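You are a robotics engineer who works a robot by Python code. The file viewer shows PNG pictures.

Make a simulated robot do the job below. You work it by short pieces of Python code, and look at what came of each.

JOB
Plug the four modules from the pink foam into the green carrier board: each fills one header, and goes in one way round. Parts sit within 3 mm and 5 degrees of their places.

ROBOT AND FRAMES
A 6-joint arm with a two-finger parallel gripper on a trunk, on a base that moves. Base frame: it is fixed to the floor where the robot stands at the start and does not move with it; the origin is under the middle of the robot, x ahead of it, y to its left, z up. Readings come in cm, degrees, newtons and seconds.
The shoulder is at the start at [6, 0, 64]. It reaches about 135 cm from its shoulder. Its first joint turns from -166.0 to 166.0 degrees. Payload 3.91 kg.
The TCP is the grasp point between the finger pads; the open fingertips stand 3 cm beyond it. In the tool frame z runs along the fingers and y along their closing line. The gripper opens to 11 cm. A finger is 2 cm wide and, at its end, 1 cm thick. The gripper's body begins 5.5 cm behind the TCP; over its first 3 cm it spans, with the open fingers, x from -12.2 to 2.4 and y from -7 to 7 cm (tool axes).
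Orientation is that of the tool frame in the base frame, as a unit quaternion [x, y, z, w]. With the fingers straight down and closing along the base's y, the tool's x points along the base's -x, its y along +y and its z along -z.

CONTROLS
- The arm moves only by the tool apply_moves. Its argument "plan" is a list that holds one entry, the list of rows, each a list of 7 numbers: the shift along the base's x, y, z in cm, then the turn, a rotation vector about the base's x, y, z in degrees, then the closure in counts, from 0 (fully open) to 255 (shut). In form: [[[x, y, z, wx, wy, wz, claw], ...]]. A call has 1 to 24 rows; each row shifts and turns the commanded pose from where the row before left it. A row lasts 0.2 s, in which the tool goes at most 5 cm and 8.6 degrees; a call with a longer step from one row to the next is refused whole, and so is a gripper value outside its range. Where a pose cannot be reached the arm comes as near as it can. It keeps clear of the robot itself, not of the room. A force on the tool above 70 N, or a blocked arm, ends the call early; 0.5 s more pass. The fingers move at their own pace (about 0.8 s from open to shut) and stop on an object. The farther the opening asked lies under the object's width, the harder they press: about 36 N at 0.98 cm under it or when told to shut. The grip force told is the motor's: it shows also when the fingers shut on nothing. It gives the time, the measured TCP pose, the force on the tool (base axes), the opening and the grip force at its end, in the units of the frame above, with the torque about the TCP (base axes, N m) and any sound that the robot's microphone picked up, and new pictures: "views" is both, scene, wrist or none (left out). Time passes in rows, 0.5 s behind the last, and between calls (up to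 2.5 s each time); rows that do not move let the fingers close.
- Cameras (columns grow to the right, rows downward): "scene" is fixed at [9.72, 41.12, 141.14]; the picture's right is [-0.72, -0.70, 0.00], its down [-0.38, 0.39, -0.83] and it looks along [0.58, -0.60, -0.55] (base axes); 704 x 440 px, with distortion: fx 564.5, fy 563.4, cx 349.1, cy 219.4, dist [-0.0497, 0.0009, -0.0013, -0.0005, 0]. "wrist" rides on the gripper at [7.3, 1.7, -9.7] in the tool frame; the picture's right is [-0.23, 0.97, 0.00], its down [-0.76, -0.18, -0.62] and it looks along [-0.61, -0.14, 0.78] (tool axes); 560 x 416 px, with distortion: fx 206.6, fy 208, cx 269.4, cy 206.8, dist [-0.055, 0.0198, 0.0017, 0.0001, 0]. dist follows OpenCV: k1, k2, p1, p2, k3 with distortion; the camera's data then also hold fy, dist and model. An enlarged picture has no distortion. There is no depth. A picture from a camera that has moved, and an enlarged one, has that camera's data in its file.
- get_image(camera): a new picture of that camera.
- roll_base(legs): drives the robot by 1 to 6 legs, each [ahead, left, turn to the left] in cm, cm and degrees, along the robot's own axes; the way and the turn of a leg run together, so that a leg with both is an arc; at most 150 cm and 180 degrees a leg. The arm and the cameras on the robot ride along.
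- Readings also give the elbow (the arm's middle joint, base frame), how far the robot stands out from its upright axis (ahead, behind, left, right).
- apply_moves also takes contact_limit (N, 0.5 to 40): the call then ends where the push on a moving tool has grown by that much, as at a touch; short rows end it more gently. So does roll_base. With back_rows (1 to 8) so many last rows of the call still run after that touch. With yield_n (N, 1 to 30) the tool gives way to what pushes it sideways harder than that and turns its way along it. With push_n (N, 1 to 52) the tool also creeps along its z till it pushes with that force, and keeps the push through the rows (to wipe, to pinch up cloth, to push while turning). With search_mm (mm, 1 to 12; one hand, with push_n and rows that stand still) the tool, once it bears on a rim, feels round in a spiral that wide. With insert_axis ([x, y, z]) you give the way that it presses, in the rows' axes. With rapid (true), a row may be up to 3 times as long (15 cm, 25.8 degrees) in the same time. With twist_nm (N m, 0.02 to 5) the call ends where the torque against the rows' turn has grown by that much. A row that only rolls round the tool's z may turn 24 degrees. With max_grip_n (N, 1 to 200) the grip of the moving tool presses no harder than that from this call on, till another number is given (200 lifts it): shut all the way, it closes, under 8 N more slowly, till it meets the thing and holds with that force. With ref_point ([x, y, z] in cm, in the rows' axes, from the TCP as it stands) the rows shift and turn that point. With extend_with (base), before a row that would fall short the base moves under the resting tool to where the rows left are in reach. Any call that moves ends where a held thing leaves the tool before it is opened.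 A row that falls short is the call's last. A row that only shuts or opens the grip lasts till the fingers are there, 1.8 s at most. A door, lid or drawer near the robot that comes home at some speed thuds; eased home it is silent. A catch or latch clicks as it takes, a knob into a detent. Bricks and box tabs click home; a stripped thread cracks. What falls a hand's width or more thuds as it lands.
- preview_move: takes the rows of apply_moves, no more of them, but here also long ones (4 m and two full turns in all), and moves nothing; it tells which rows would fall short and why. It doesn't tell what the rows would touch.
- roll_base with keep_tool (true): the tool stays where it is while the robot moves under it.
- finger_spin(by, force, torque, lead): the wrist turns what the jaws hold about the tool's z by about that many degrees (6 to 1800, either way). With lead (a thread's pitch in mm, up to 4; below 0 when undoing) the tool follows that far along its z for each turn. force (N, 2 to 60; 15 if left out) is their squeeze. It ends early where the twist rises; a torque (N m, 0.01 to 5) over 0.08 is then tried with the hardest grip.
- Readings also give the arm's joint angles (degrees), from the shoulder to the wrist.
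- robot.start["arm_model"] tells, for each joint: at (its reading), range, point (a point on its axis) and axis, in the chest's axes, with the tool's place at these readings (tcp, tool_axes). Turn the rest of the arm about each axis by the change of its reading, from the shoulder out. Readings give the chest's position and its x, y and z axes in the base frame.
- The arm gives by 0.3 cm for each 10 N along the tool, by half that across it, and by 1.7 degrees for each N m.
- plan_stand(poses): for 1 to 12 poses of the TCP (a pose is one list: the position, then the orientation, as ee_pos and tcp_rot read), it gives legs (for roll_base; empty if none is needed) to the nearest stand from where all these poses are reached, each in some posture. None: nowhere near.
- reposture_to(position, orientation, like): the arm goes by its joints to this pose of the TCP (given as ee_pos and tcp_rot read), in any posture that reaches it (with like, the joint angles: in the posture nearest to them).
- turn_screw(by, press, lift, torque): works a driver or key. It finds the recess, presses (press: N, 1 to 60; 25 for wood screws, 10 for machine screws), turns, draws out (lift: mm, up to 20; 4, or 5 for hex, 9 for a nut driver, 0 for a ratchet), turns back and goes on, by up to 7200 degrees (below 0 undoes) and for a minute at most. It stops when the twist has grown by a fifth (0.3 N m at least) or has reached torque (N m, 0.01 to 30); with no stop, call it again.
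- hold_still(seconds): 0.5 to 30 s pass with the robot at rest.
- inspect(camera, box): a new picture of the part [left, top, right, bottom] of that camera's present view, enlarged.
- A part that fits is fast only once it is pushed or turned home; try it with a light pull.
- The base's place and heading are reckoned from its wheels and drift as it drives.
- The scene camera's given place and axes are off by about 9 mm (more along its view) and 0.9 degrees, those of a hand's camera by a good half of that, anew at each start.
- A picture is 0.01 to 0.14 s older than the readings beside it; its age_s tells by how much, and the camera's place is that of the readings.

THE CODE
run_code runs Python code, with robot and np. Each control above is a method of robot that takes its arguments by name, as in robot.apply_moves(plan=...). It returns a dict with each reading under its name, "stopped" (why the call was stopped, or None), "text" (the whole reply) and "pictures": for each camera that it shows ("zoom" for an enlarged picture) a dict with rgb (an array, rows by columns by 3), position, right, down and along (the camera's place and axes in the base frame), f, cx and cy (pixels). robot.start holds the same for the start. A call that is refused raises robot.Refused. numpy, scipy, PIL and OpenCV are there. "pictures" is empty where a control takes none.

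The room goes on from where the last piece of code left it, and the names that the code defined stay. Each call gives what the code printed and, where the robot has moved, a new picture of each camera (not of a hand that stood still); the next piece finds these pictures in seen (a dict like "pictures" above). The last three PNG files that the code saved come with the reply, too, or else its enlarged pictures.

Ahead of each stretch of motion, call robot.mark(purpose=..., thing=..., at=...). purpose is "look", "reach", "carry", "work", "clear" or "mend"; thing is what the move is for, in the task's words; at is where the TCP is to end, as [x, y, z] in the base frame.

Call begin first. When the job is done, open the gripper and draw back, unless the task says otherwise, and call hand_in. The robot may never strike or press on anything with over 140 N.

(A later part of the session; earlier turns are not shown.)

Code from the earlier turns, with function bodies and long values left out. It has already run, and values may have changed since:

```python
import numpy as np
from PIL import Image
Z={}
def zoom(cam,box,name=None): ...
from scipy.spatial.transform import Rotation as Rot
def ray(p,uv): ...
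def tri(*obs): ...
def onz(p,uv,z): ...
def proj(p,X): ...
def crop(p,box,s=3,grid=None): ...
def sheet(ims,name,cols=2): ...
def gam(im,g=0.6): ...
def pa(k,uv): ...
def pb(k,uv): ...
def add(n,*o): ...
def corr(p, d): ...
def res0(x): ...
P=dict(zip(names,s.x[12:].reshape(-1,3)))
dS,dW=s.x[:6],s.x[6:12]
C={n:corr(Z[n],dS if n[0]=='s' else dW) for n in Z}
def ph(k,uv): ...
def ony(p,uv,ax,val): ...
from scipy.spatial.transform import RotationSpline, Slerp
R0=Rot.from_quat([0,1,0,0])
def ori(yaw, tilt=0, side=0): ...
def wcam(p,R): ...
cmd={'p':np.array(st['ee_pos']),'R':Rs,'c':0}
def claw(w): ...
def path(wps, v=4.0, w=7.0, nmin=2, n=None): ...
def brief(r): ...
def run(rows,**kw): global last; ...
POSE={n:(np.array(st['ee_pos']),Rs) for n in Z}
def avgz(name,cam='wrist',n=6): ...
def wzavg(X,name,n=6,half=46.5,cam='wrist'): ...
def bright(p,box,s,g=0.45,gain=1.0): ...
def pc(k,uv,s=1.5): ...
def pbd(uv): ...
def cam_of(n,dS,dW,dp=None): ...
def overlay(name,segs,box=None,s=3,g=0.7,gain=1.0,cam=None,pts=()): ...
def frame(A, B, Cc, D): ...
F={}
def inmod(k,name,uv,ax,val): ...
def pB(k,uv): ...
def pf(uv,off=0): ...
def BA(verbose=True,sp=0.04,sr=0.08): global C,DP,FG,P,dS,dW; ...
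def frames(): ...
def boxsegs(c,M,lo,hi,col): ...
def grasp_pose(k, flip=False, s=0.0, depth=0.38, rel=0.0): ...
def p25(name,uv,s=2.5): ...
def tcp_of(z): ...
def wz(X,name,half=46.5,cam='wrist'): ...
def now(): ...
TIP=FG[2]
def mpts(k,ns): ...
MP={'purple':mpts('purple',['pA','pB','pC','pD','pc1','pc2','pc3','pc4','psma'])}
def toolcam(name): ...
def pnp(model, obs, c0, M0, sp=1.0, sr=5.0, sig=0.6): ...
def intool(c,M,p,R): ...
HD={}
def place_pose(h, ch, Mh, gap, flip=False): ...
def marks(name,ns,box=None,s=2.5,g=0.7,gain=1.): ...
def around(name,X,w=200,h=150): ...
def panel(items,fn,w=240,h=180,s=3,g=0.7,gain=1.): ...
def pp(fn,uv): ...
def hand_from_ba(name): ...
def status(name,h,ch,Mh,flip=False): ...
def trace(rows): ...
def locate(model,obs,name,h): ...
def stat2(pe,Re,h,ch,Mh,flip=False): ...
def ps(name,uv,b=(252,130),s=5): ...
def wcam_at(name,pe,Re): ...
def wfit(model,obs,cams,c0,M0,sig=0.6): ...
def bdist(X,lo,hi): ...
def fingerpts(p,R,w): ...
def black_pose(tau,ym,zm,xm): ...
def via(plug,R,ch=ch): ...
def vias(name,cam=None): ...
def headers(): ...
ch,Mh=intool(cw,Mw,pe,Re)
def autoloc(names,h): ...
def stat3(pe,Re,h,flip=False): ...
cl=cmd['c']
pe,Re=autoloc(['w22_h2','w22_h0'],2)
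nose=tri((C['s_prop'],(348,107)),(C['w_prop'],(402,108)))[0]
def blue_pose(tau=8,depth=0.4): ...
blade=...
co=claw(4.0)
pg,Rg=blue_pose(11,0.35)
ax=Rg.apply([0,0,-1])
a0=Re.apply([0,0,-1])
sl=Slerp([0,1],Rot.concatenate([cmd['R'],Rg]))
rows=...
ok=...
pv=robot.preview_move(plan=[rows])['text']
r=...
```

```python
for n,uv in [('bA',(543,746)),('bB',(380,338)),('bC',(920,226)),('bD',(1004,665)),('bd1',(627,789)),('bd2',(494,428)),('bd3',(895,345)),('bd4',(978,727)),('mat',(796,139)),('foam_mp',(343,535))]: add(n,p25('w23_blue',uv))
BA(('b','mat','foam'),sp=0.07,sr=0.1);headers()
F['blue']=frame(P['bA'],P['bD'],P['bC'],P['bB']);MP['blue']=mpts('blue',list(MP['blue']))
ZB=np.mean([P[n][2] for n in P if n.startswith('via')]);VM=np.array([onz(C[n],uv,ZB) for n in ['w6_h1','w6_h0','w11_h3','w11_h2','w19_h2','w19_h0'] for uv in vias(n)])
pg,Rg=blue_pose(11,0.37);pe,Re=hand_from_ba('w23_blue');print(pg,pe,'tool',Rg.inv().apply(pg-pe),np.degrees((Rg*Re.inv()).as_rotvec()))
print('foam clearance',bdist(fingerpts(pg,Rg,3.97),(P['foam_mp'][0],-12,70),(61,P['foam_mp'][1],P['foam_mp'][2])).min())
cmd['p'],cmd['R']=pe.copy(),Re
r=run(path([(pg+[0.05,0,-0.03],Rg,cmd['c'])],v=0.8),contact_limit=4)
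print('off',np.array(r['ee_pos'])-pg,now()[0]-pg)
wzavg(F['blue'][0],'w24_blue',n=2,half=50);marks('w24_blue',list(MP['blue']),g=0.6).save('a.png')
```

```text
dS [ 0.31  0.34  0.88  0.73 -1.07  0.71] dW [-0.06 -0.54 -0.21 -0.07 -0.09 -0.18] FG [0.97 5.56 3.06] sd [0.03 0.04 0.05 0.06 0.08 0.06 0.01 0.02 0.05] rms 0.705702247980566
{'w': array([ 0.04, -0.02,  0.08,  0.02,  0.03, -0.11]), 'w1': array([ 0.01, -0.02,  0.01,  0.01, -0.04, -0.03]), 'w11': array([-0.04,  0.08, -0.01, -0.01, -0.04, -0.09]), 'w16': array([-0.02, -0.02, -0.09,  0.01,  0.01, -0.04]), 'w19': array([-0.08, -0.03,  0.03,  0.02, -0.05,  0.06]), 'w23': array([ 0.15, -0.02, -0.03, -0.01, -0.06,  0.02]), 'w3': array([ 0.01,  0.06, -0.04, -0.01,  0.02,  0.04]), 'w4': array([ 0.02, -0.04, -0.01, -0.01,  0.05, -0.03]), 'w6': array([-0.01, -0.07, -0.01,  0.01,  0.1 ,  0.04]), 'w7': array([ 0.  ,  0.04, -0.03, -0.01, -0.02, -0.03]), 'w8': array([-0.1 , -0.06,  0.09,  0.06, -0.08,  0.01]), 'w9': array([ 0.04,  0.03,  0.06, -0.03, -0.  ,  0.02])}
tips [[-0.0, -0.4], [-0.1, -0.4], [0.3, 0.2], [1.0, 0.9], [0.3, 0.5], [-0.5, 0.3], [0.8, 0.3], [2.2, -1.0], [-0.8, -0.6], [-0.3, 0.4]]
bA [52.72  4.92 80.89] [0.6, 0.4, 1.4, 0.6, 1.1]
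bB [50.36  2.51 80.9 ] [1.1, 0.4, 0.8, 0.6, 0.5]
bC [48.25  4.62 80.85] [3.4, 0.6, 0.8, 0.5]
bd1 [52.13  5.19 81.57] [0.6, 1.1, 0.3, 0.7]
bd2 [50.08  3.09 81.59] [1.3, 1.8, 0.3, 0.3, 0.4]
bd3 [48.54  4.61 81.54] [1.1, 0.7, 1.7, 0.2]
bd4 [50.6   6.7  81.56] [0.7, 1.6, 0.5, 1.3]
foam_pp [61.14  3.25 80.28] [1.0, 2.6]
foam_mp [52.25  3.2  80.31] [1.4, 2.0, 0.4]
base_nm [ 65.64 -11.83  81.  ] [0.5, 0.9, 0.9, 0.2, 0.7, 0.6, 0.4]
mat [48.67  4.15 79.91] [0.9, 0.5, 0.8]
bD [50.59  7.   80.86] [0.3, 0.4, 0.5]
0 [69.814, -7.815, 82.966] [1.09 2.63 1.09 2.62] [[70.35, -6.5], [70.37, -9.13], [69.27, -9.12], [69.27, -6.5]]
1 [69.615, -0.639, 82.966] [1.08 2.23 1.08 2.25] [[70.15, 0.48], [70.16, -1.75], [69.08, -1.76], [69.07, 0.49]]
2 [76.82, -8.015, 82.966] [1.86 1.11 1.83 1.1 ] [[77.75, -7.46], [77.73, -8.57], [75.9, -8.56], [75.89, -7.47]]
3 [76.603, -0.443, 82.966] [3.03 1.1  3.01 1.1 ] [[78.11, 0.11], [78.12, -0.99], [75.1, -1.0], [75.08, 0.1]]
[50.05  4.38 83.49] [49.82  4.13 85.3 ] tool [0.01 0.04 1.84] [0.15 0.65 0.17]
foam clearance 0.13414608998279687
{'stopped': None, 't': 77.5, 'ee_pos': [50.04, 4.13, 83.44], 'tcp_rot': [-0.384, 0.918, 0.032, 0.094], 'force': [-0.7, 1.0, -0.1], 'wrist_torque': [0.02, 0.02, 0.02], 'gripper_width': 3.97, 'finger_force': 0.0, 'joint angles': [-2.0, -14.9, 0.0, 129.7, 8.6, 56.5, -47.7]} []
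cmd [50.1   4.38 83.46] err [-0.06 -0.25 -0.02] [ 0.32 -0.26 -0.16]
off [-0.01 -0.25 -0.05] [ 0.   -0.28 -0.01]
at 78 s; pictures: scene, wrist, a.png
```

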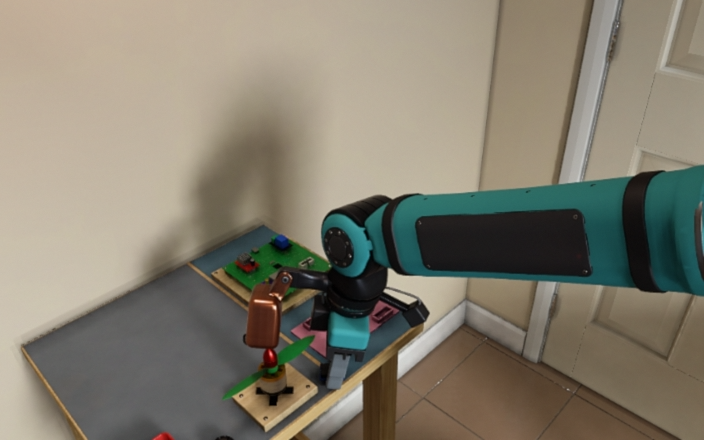

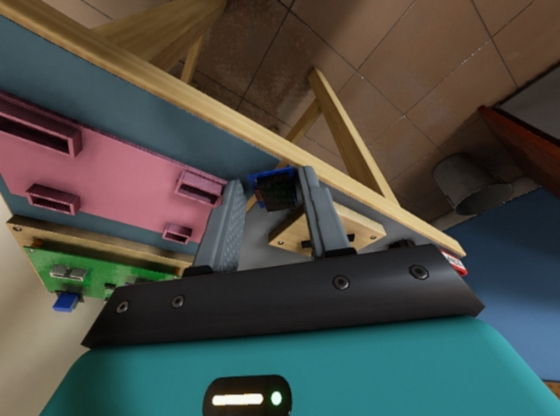

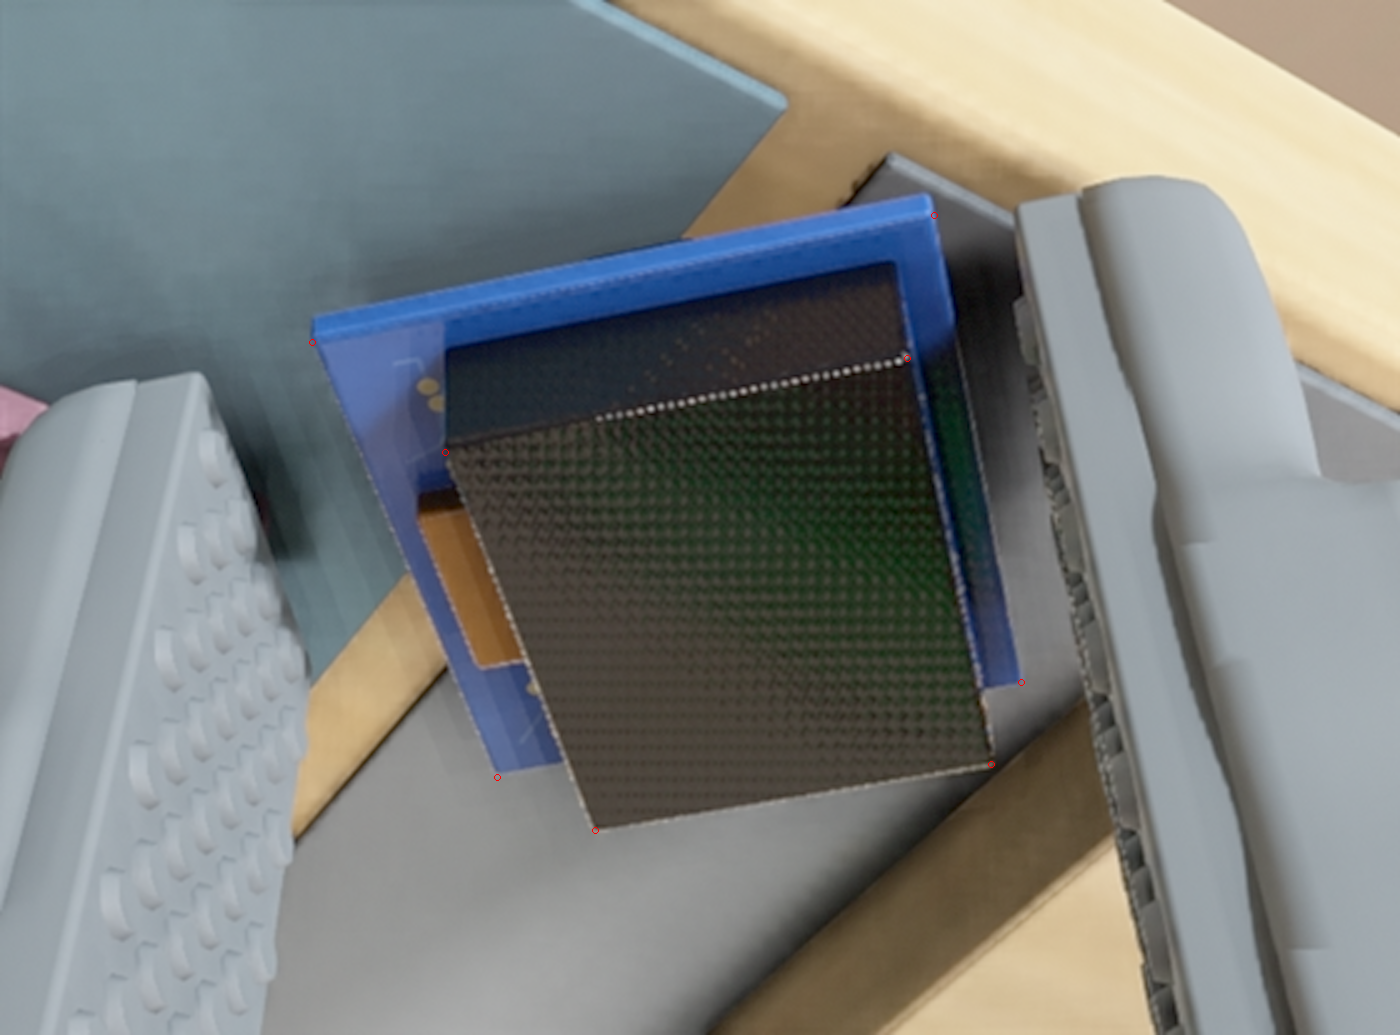

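```python
c0=cmd['c']
r=run([[-0.03,0.23,0,0,0,0,c0],[0,0,0,0,0,0,c0],[0,0,0,0,0,0,claw(1.8)],[0,0,0,0,0,0,claw(1.8)]],views='wrist')
wzavg(F['blue'][0],'w25_blue',n=3,half=50);marks('w25_blue',list(MP['blue']),g=0.6).save('a.png')
```

```text
{'stopped': None, 't': 78.8, 'ee_pos': [49.9, 4.43, 83.5], 'tcp_rot': [-0.384, 0.918, 0.032, 0.094], 'force': [-0.3, 0.5, -0.4], 'wrist_torque': [0.01, -0.02, 0.05], 'gripper_width': 2.87, 'finger_force': 35.6, 'joint angles': [-2.3, -14.9, 0.0, 129.8, 8.6, 56.5, -47.3]} []
cmd [50.07  4.61 83.46] err [-0.17 -0.18  0.04] [ 0.32 -0.26 -0.16]
at 79 s; pictures: scene, wrist, a.png
```

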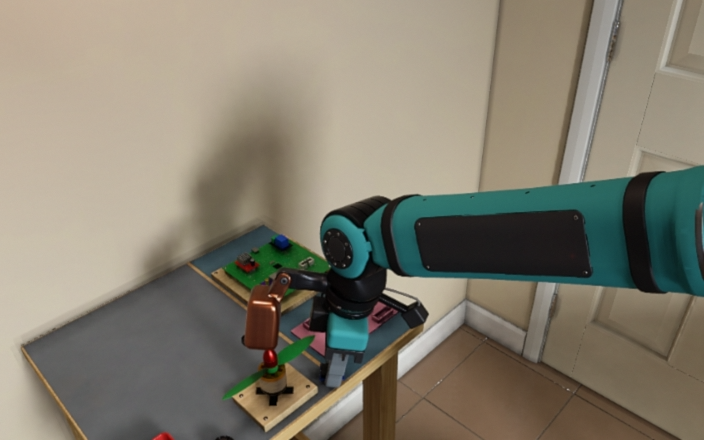

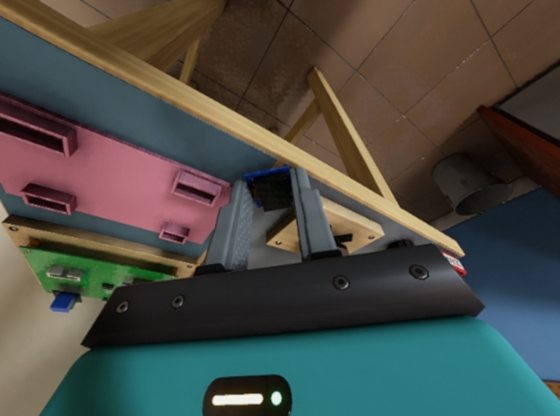

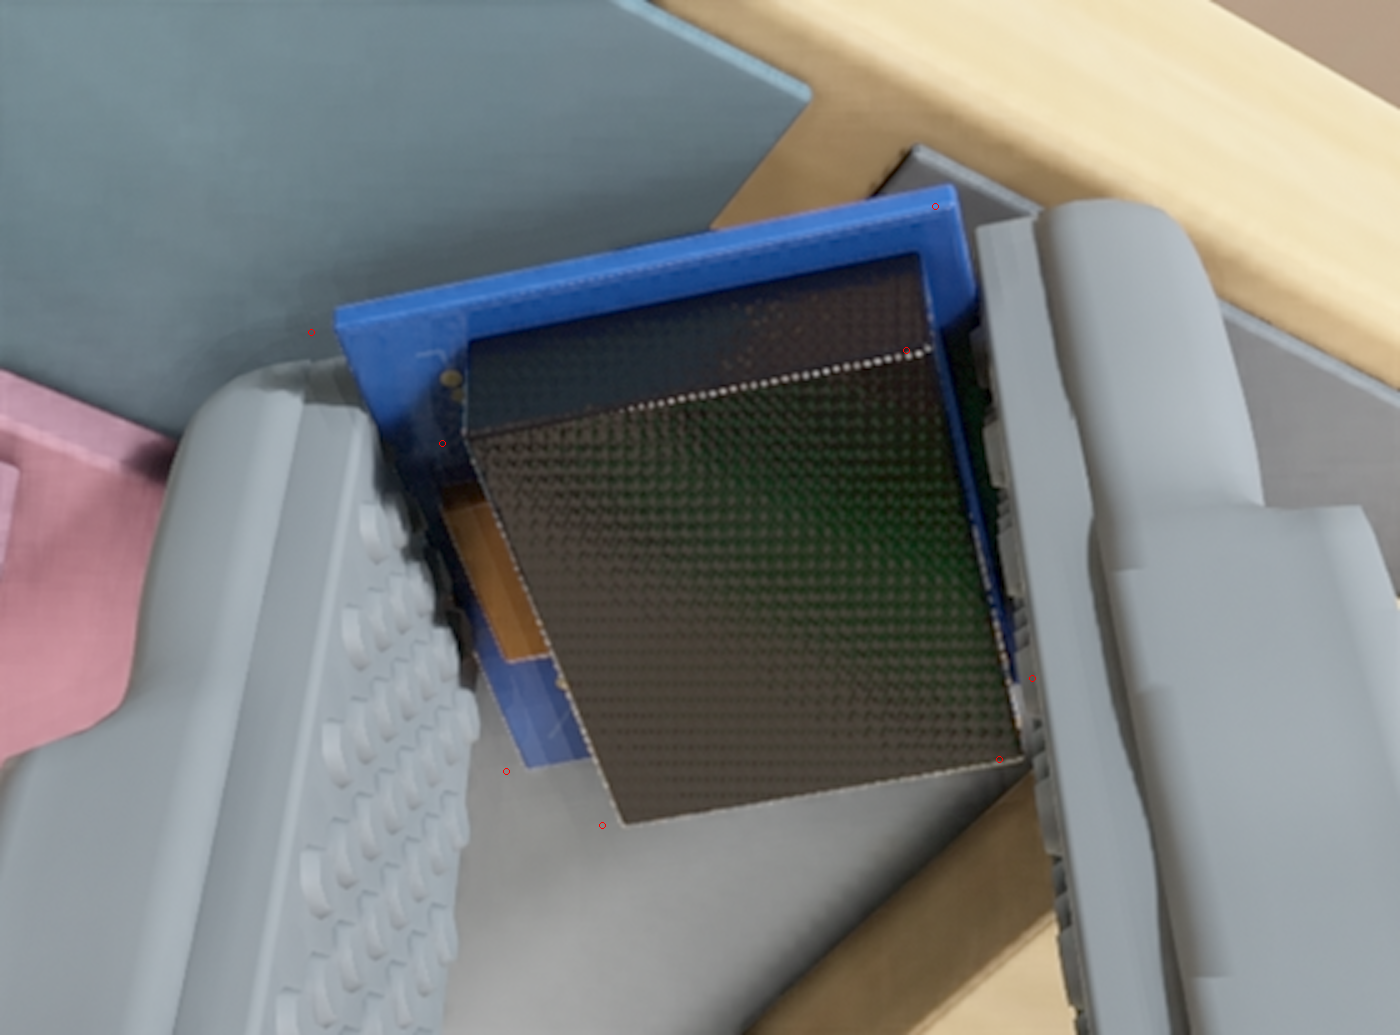

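```python
pe=(np.array(last['ee_pos'])+POSE['w25_blue'][0])/2;Re=POSE['w25_blue'][1]
c0,M0=intool(*F['blue'][:2],pe,Re)
obs=[(n,p25('w25_blue',uv)) for n,uv in [('bA',(528,770)),('bB',(333,329)),('bC',(959,202)),('bd1',(623,827)),('bd2',(464,439)),('bd3',(935,348)),('bd4',(1024,760))]]
ch,Mh=pnp(MP['blue'],obs,c0,M0,sp=.1,sr=1.5);print(ch,Mh.round(3))
ph_,Rh=place_pose(0,ch,Mh,0.65,flip=True);print(ph_,(Rh*R0.inv()).as_euler('ZYX',degrees=True),'key dir',Rh.apply(Mh[:,1]))
cmd['p'],cmd['R']=pe.copy(),Re
cl=cmd['c'];Rc=cmd['R'];sl=Slerp([0,1],Rot.concatenate([Rc,Rh]));ax=Rc.apply([0,0,-1])
def via(plug,R): return np.array(plug)-R.apply(ch+Mh@[0,0,-.9])
plh=ph_+Rh.apply(ch+Mh@[0,0,-.9])
rows=path([(cmd['p']+1.8*ax,Rc,cl),(via([52.6,0.3,84.0],sl(.08)),sl(.08),cl),(via([61,-5,85.6],sl(.55)),sl(.55),cl),(via(plh+[-0.3,0.1,1.8],sl(.97)),sl(.97),cl),(ph_+[0,0,1.1],Rh,cl),(ph_,Rh,cl)],v=3,w=8)
ok=True
for p,R in trace(rows):
    X=R.inv().apply(np.vstack([blade,nose])-p)
    d=min(bdist(X,(-1.9,-3.,-5.5),(1.9,3.,3.9)).min(),bdist(X,(-12.2,-7,-14),(2.4,7,-5.5)).min(),bdist(X,(2.4,-2,-14),(10,5,-8)).min());ok&=d>0.8
    print(p+R.apply(ch+Mh@[0,0,-.9]),'prop clearance',round(d,2))
pv=robot.preview_move(plan=[rows[:24]])['text'];print(len(rows),pv)
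if ok and pv.startswith('every'):
    robot.mark(purpose='carry',thing='blue display module',at=[float(v) for v in place_pose(0,ch,Mh,-0.72,True)[0]])
    r=run(rows,views='both')
    wzavg(HD[0][0]+[0,0,1.3],'w26_h0',n=3,half=50);wzavg([73.3,-4.3,82.1],'w26_b',n=1);wzavg([67.5,-4.5,82.1],'w26_c',n=1)
    pe,Re=autoloc(['w26_h0','w26_b','w26_c'],0);e=stat3(pe,Re,0,True)
    overlay('w26_h0',boxsegs(*HD[0],(-1.315,-.545,-.88),(1.315,.545,0),'red'),s=2.5,g=0.6,cam=wcam_at('w26_h0',pe,Re),pts=[(pe+Re.apply(ch+Mh@v),'yellow') for v in MP['blue'].values()]).save('a.png')
    wzavg(HD[0][0],'s26_h0',n=2,half=58,cam='scene');overlay('s26_h0',[],(252,100,452,290),5).save('c.png')
```

```text
pnp shift [ 0.04  0.14 -0.1  -0.34 -0.08 -0.1 ] sd [0.02 0.01 0.03 0.22 0.19 0.1 ] res px [0.5 0.1 1.  0.7 0.5 1.3 0.2]
[-0.07  0.02  2.59] [[ 0.98 -0.   -0.19]
 [-0.   -1.   -0.01]
 [-0.19  0.01 -0.98]]
[69.82 -7.24 87.04] [-90.08 -11.21  -0.47] key dir [-1. -0. -0.]
[50.14  4.75 81.03] prop clearance 1.21
[50.2   4.23 82.31] prop clearance 1.33
[51.54  1.74 83.53] prop clearance 1.7
[52.9   0.03 84.1 ] prop clearance 1.62
[53.95 -0.86 84.42] prop clearance 2.6
[54.92 -1.63 84.71] prop clearance 3.82
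[55.84 -2.28 84.95] prop clearance 4.68
[56.72 -2.85 85.15] prop clearance 5.19
[57.58 -3.35 85.32] prop clearance 5.8
[58.43 -3.8  85.45] prop clearance 6.59
[59.3  -4.22 85.54] prop clearance 7.54
[60.2  -4.64 85.59] prop clearance 8.63
[61.15 -5.07 85.6 ] prop clearance 8.79
[62.2  -5.49 85.6 ] prop clearance 8.93
[63.33 -5.89 85.59] prop clearance 9.27
[64.51 -6.27 85.58] prop clearance 9.65
[65.69 -6.62 85.57] prop clearance 10.19
[66.83 -6.94 85.55] prop clearance 11.17
[67.87 -7.23 85.51] prop clearance 12.49
[68.78 -7.49 85.47] prop clearance 14.06
[69.52 -7.72 85.42] prop clearance 15.03
[69.81 -7.81 84.55] prop clearance 14.71
[69.81 -7.81 83.62] prop clearance 14.3
23 every row is in reach
{'stopped': None, 't': 84.0, 'ee_pos': [69.88, -7.27, 86.95], 'tcp_rot': [0.704, 0.704, -0.071, 0.065], 'force': [0.0, -0.6, 0.1], 'wrist_torque': [0.04, -0.03, 0.02], 'gripper_width': 2.87, 'finger_force': 36.2, 'joint angles': [3.0, 6.1, 0.0, 104.6, -11.8, 69.3, 91.3]} []
cmd [69.82 -7.24 87.04] err [ 0.06 -0.03 -0.09] [0.18 0.02 0.13]
matched 34 rms px 0.52 hand [69.93 -7.25 86.98]
plug end - header top [0.111, 0.008, 0.536] pcb top above rim 1.486 tilt [ 0.26 -0.02  0.12]
at 84 s; pictures: scene, wrist, a.png, c.png
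```

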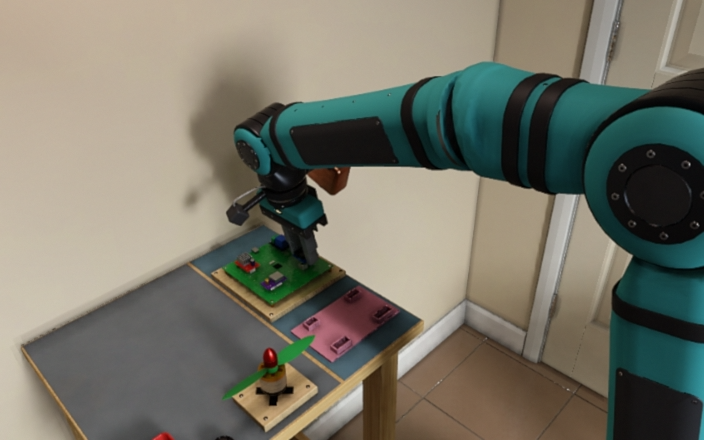

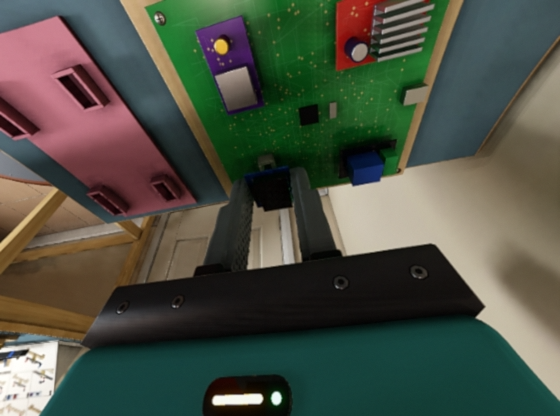

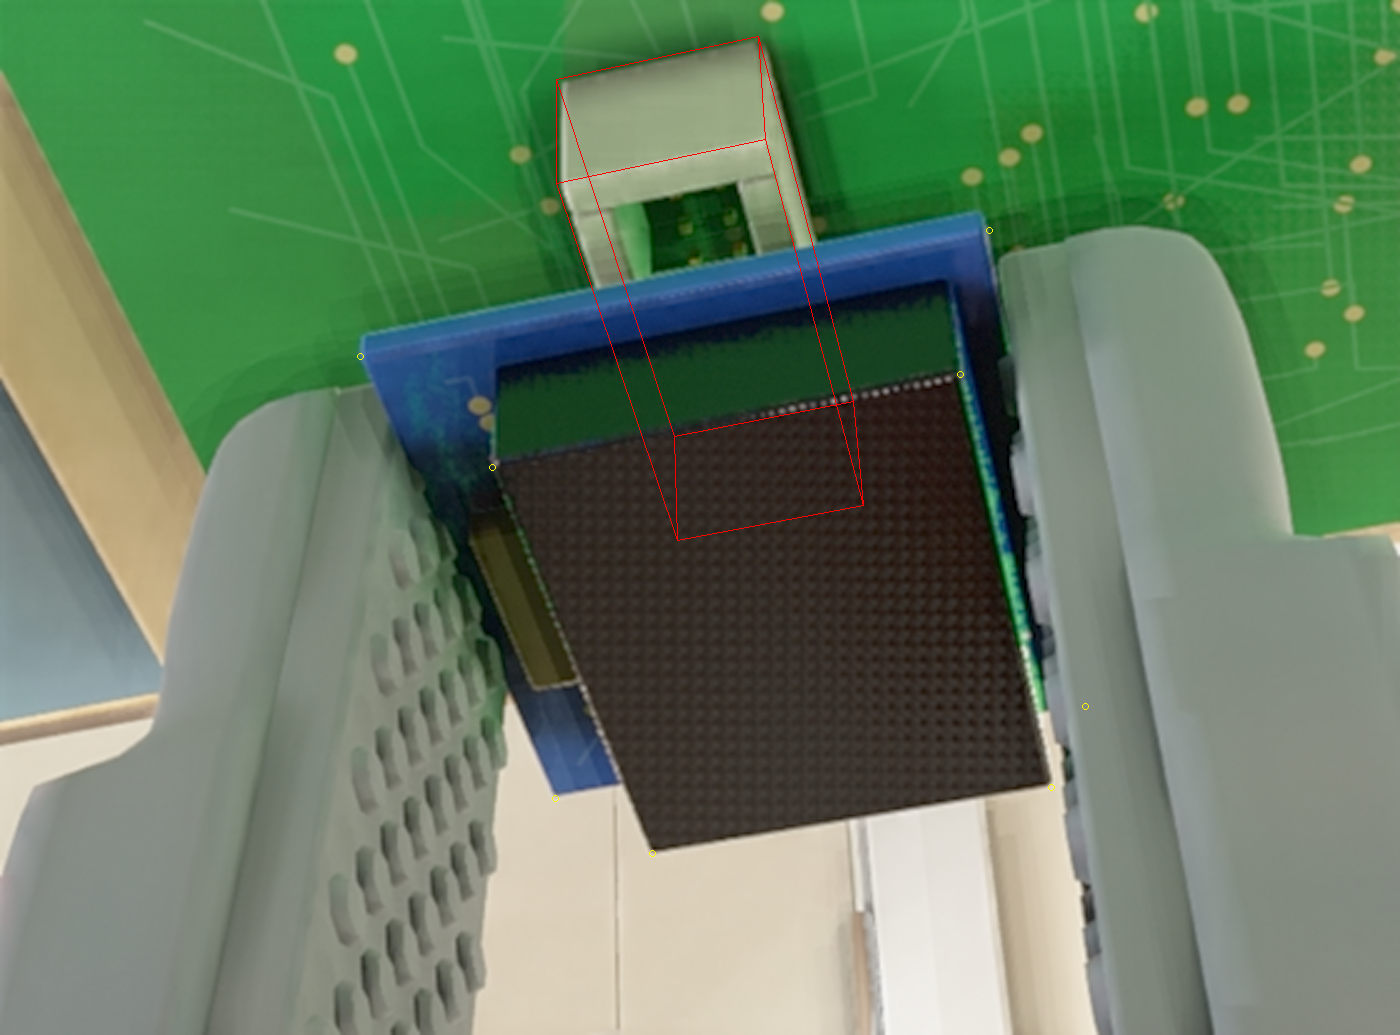

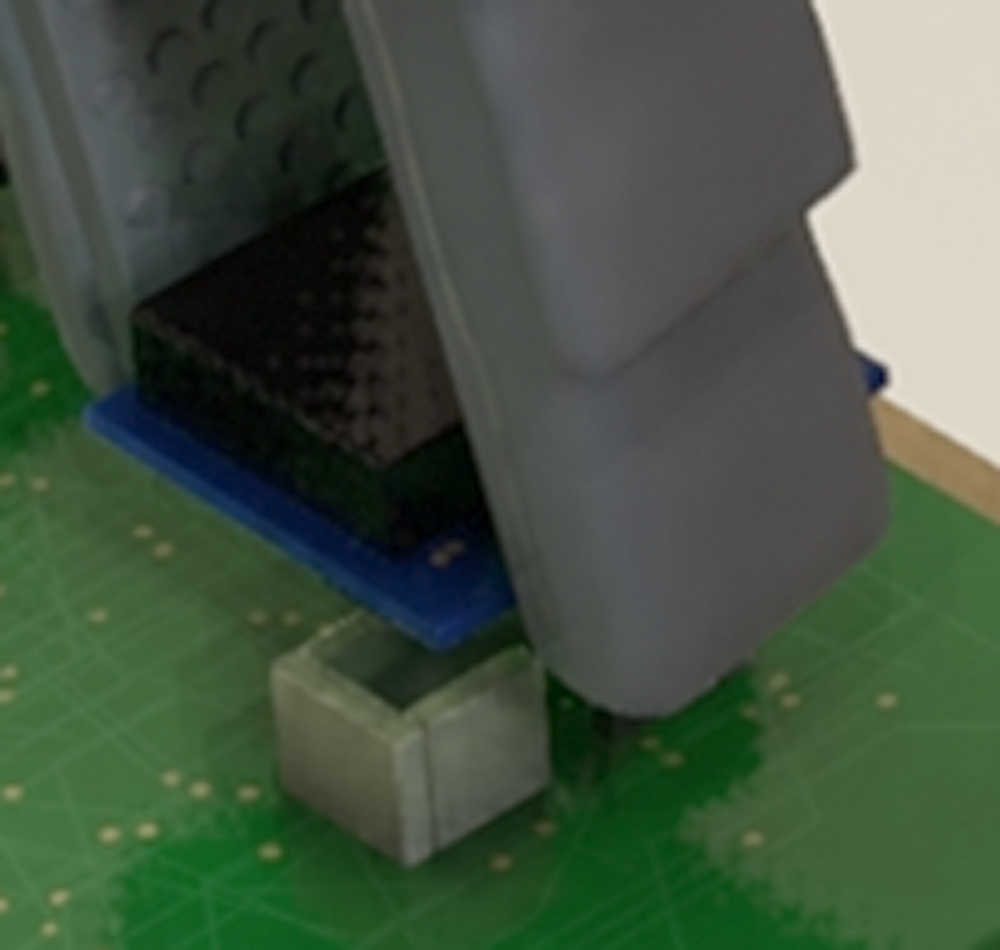

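```python
obs=[(n,p25('w26_h0',uv)) for n,uv in [('bA',(556,797)),('bB',(361,356)),('bC',(987,229)),('bd1',(651,854)),('bd2',(492,466)),('bd3',(963,375)),('bd4',(1052,787))]]
so=[(n,ps('s26_h0',uv,(252,100))) for n,uv in [('bC',(82,410)),('bB',(438,632)),('bA',(889,371)),('bd3',(131,312)),('bd2',(383,466))]]
cams={'w26_h0':wcam_at('w26_h0',pe,Re),'s26_h0':cam_of('s26_h0',dS,dW)};MB=HD[0][1]@np.diag([-1,-1,1.])
x1=wfit(MP['blue'],obs,cams,HD[0][0]+[0,0,1.0],MB);x=wfit(MP['blue'],obs+so,cams,HD[0][0]+[0,0,1.0],MB)
Mw=Rot.from_rotvec(np.radians(x[3:])).as_matrix()@MB;cw=HD[0][0]+[0,0,1.0]+x[:3]
ch,Mh=intool(cw,Mw,pe,Re);e=stat3(pe,Re,0,True)
```

```text
offset from place [ 0.11  0.01  0.49  0.31 -0.04  0.12] sd [0.01 0.02 0.02 0.2  0.21 0.12] res [0.5 0.2 1.1 0.7 0.5 1.2 0.2]
offset from place [ 0.1  -0.03  0.45  0.1  -0.04  0.13] sd [0.   0.01 0.01 0.15 0.2  0.12] res [0.3 0.3 0.5 0.9 0.4 1.9 0.7 0.6 0.6 1.  0.6 0.6]
plug end - header top [0.103, -0.024, 0.5] pcb top above rim 1.45 tilt [ 0.1  -0.04  0.13]
at 84 s; pictures: none, as the robot has not moved
```

```python
rows=[[-0.06,0.015,-0.15,0,0,-0.05,cl],[-0.03,0.01,-0.12,0,0,-0.05,cl]]+[[0,0,-0.17,0,0,0,cl]]*6
r=run(rows,contact_limit=6,views='wrist')
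def look0(t):
    global pe,Re
    wzavg(HD[0][0]+[0,0,.8],f'w{t}_h0',n=2,half=50);wzavg([73.3,-4.3,82.1],f'w{t}_b',n=1);wzavg([67.5,-4.5,82.1],f'w{t}_c',n=1)
    pe,Re=autoloc([f'w{t}_h0',f'w{t}_b',f'w{t}_c'],0);e=stat3(pe,Re,0,True)
    overlay(f'w{t}_h0',[],s=2,g=0.6,cam=wcam_at(f'w{t}_h0',pe,Re),pts=[(pe+Re.apply(ch+Mh@v),'yellow') for v in MP['blue'].values()]).save('a.png');return e
e=look0(27)
```

```text
{'stopped': "stopped in row 5: the force on the tool changed by as much as was asked; the commanded pose now lies on the row's line, as far along as the tool got", 't': 85.5, 'ee_pos': [69.9, -7.22, 86.5], 'tcp_rot': [0.704, 0.704, -0.072, 0.064], 'force': [-3.3, 0.2, 0.8], 'wrist_torque': [0.02, 0.12, -0.03], 'gripper_width': 2.87, 'finger_force': 35.8, 'joint angles': [2.9, 6.3, 0.0, 104.9, -11.8, 69.0, 91.3]} []
cmd [69.9  -7.22 86.5 ] err [0. 0. 0.] [0. 0. 0.]
matched 37 rms px 0.42 hand [69.86 -7.22 86.51]
plug end - header top [0.035, 0.007, 0.024] pcb top above rim 0.974 tilt [0.08 0.08 0.18]
at 86 s; pictures: scene, wrist, a.png
```

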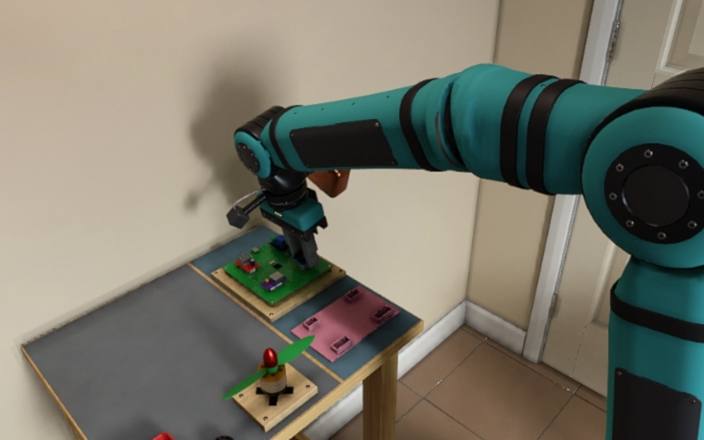

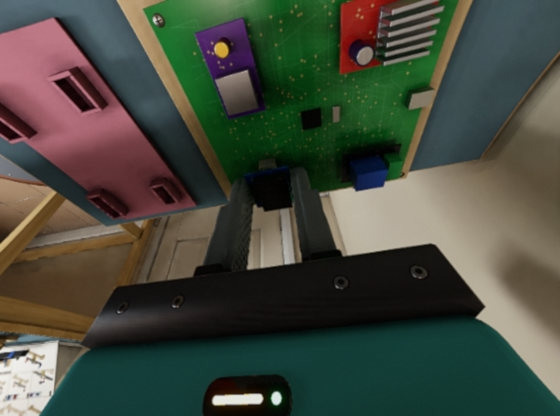

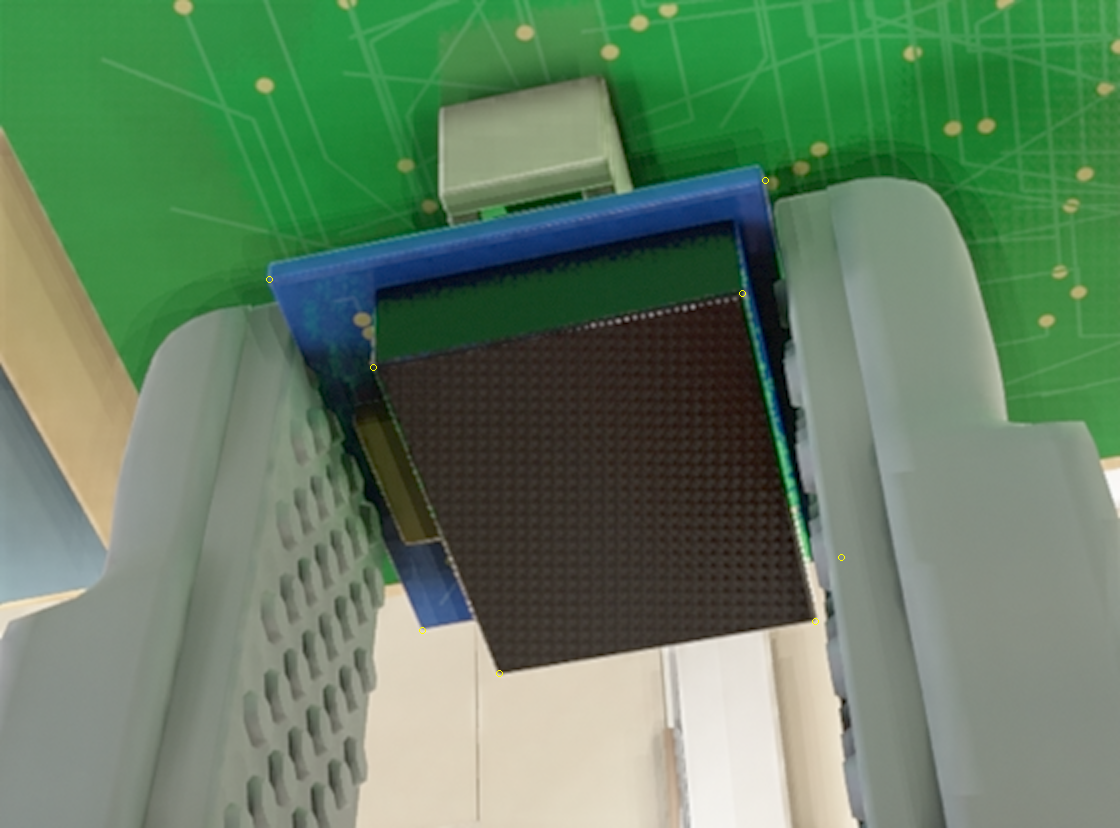

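```python
robot.mark(purpose='work',thing='blue display module',at=[float(v) for v in pe+[-0.03,0,-0.8]])
rows=[[-0.06,0,0.03,0,0,0,cl],[-0.03,0,0,0,0,-0.1,cl]]+[[0,0,-0.14,0,0,0,cl]]*6
r=run(rows,contact_limit=9,views='wrist');e=look0(28)
```

```text
{'stopped': "stopped in row 8: the force on the tool changed by as much as was asked; the commanded pose now lies on the row's line, as far along as the tool got", 't': 87.8, 'ee_pos': [69.81, -7.11, 86.09], 'tcp_rot': [0.707, 0.701, -0.069, 0.069], 'force': [2.5, 0.1, 0.4], 'wrist_torque': [0.06, -0.07, -0.01], 'gripper_width': 2.87, 'finger_force': 35.9, 'joint angles': [2.9, 6.2, 0.0, 105.4, -12.0, 68.2, 92.1]} []
cmd [69.81 -7.11 86.09] err [0. 0. 0.] [0. 0. 0.]
matched 33 rms px 0.27 hand [69.83 -7.22 86.17]
plug end - header top [0.028, -0.001, -0.309] pcb top above rim 0.641 tilt [-0.03 -0.43 -0.28]
at 88 s; pictures: scene, wrist, a.png
```

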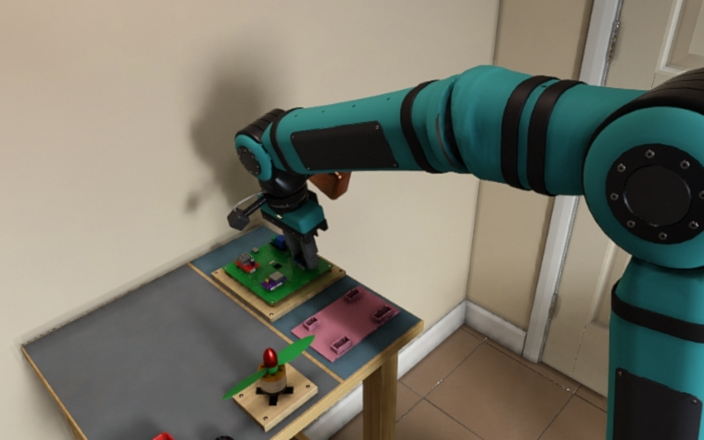

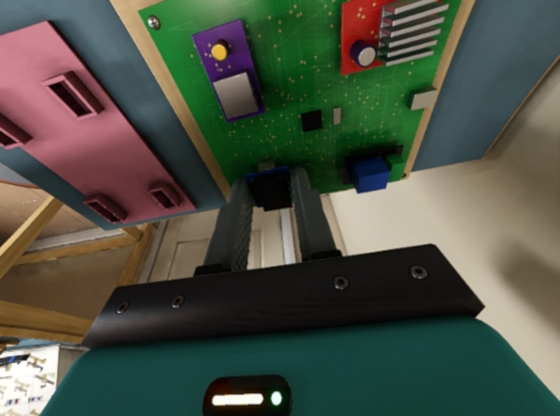

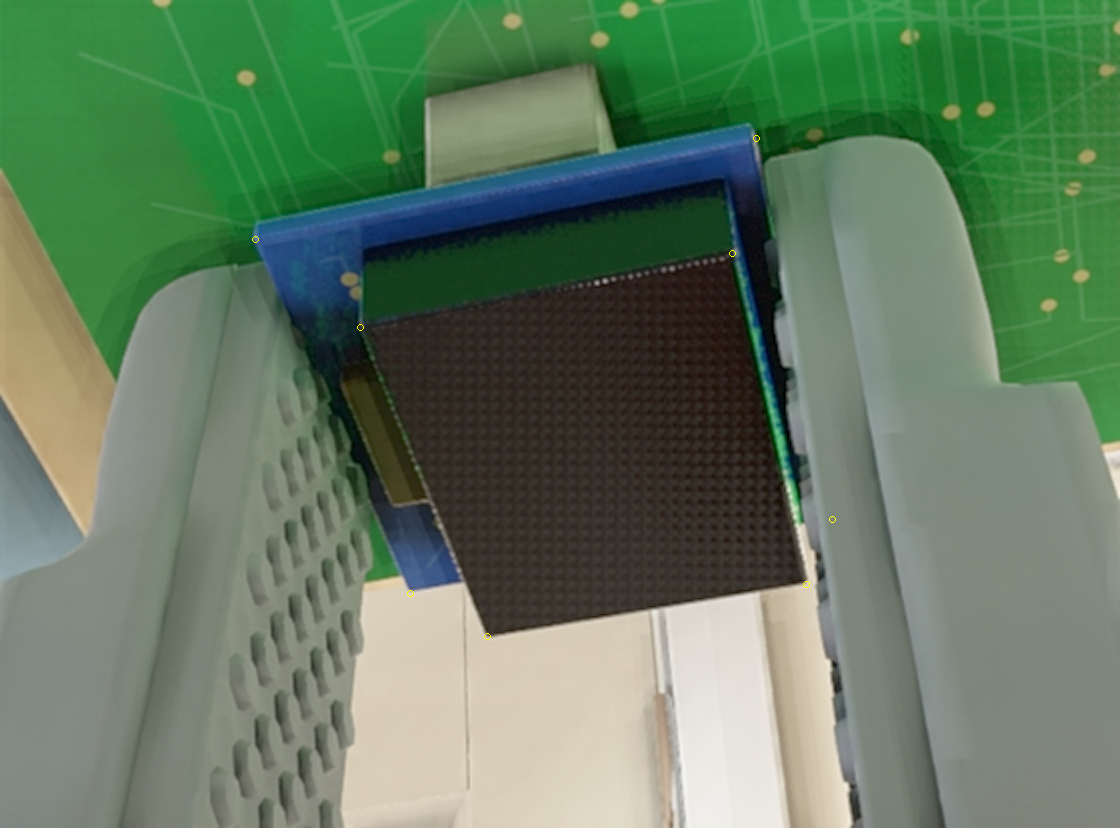

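```python
r=run([[0.03,0,-0.15,0,0.1,0.1,cl]]+[[0,0,-0.15,0,0,0,cl]]*9,contact_limit=25,views='wrist');e=look0(29)
```

```text
{'stopped': None, 't': 90.1, 'ee_pos': [69.76, -7.19, 85.68], 'tcp_rot': [0.707, 0.7, -0.07, 0.07], 'force': [2.6, -1.8, 22.0], 'wrist_torque': [-0.15, 0.0, 0.01], 'gripper_width': 2.87, 'finger_force': 35.6, 'joint angles': [2.8, 6.4, 0.0, 105.8, -12.4, 67.6, 92.4]} ['heard: snap']
cmd [69.84 -7.11 84.59] err [-0.08 -0.08  1.09] [-0.17 -0.11 -0.18]
matched 34 rms px 0.28 hand [69.83 -7.23 85.68]
plug end - header top [0.033, -0.028, -0.799] pcb top above rim 0.151 tilt [-0.34 -0.55 -0.28]
at 90 s; pictures: scene, wrist, a.png
```

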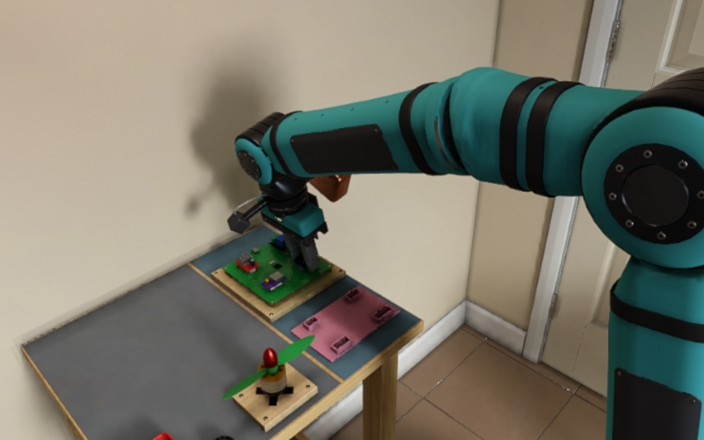

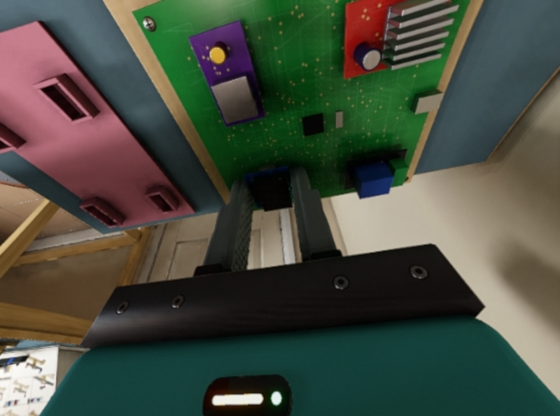

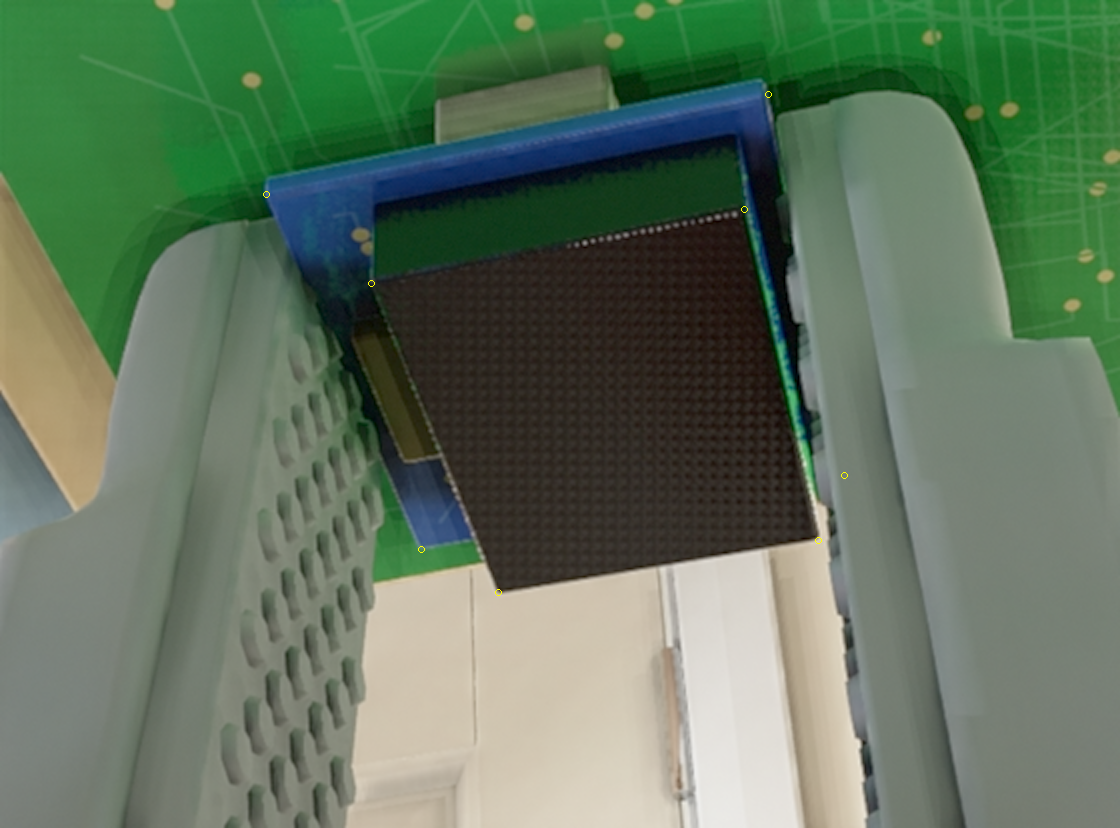

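```python
r=run([[0,0,0.42,0,0,0,cl]]*3+[[0,0,0,0,0,0,cl]]*2);print(r['text'][:160]);e=look0(30)
```

```text
{'stopped': None, 't': 91.2, 'ee_pos': [69.77, -7.21, 85.7], 'tcp_rot': [0.707, 0.701, -0.07, 0.067], 'force': [3.4, 0.0, -5.3], 'wrist_torque': [0.02, -0.07, 0.05], 'gripper_width': 2.87, 'finger_force': 35.9, 'joint angles': [3.0, 6.3, 0.0, 105.8, -12.0, 67.8, 92.1]} []
cmd [69.84 -7.11 85.85] err [-0.07 -0.1  -0.15] [ 0.08  0.14 -0.12]
t: 91.2
ee_pos: [69.77, -7.21, 85.7]
tcp_rot: [0.707, 0.701, -0.07, 0.067]
force: [3.4, 0.0, -5.3]
mean force: [1.92, 0.86, -3.9]
wrist_torque: [0.02, -0.07, 0.
matched 29 rms px 0.28 hand [69.84 -7.25 85.69]
plug end - header top [0.032, -0.023, -0.79] pcb top above rim 0.16 tilt [ 0.04 -0.37 -0.28]
at 91 s; pictures: scene, wrist, a.png
```

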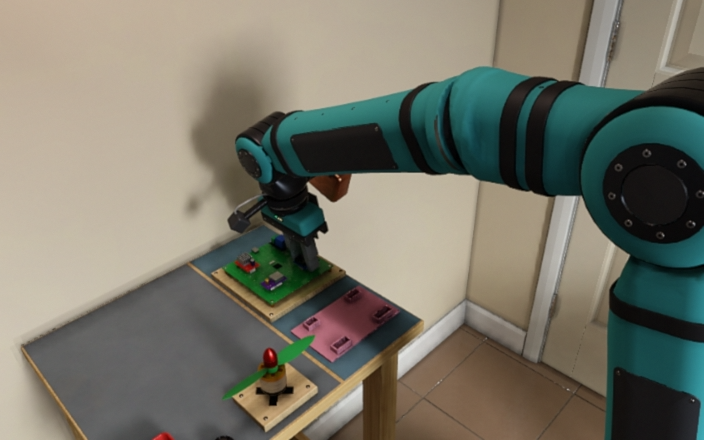

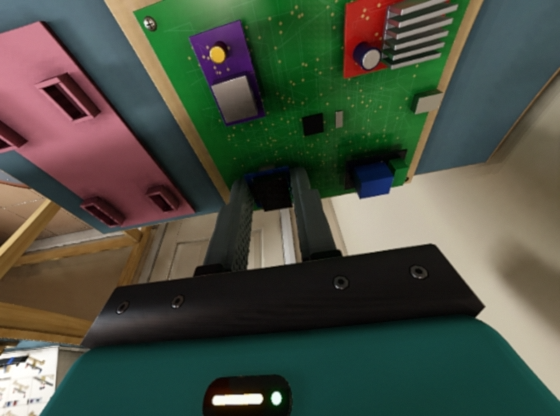

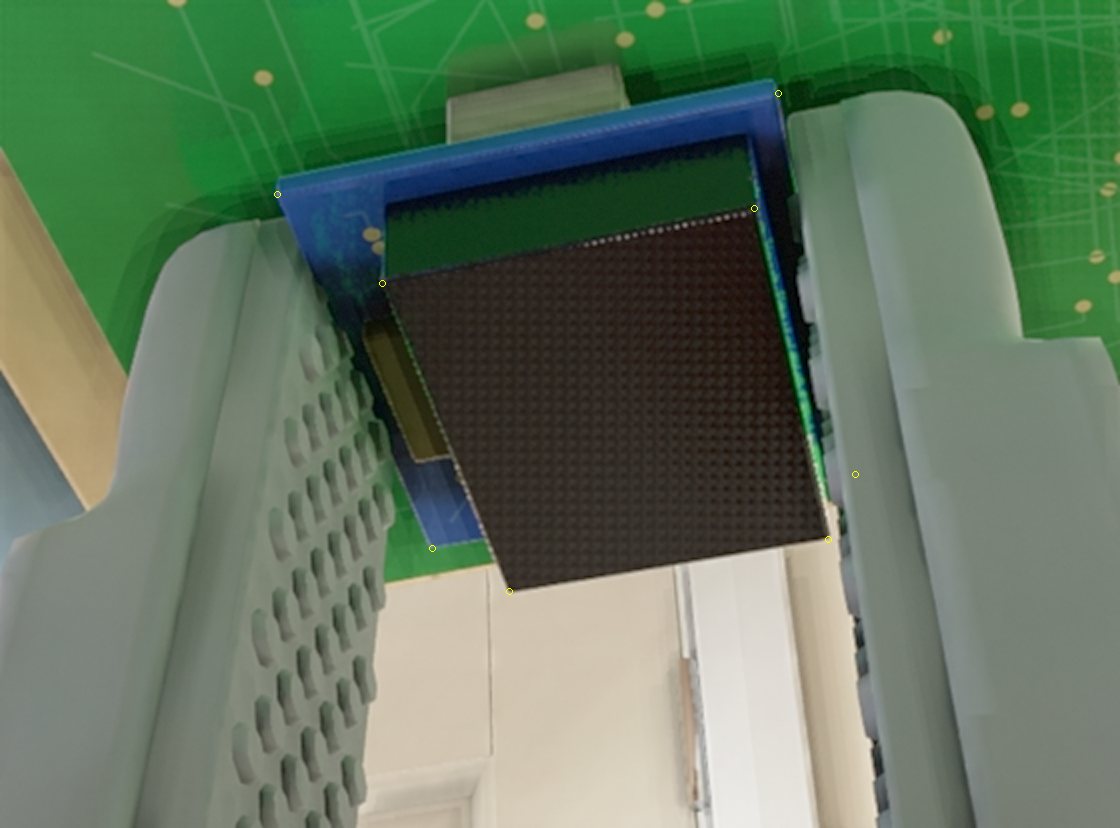

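```python
cmd['p']=pe+[0,0,0.15];cmd['R']=Re;co=claw(4.4);pend=np.array([66.,-8.,102.])
robot.mark(purpose='clear',thing='blue display module',at=[float(v) for v in pend])
rel=[[0,0,-0.1,0,0,0,co],[0,0,0,0,0,0,co]];cmd['c']=co
rows=rel+path([(cmd['p']+[0,0.3,3.2],Re,co),(pend,Re,0)],v=2.6)
r=run(rows,views='both')
zoom('scene',[220,225,337,298],'s31_board')
for k,h in {'purple':1,'red':3,'black':2,'blue':0}.items(): wzavg(HD[h][0]+[0,0,.5],'w31_'+k,n=1)
wzavg([73.3,-4.3,82.1],'w31_b',n=1)
pe,Re=autoloc(['w31_purple','w31_red','w31_black','w31_blue','w31_b'],0)
ims=[];allp=[]
for k,h in {'purple':1,'red':3,'black':2,'blue':0}.items():
    M=HD[h][1]@np.diag([-1,-1,1.]) if k=='blue' else HD[h][1];X=np.array([HD[h][0]+[0,0,.16]+M@v for v in MP[k].values()]);allp.append((X,'yellow'))
    ims.append(overlay('w31_'+k,[],s=1.4,cam=wcam_at('w31_'+k,pe,Re),pts=[(X,'yellow')]))
sheet(ims,'a.png');overlay('s31_board',[],s=2,pts=allp).save('b.png')
zoom('scene',[215,325,325,420],'s31_prop');sheet([Image.fromarray(Z['s_prop']['rgb']),Image.fromarray(Z['s31_prop']['rgb'])],'c.png')
```

```text
{'stopped': None, 't': 93.9, 'ee_pos': [66.09, -8.17, 101.8], 'tcp_rot': [0.706, 0.701, -0.073, 0.067], 'force': [-0.3, 0.4, -0.1], 'wrist_torque': [0.0, 0.01, -0.03], 'gripper_width': 11.01, 'finger_force': 0.1, 'joint angles': [3.9, 0.5, 0.0, 95.3, -11.4, 83.8, 87.5]} []
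cmd [ 66.   -8.  101.9] err [ 0.09 -0.17 -0.1 ] [-0.34  0.33  0.02]
matched 195 rms px 0.26 hand [ 66.14  -8.12 101.86]
at 94 s; pictures: scene, wrist, a.png, b.png, c.png
```

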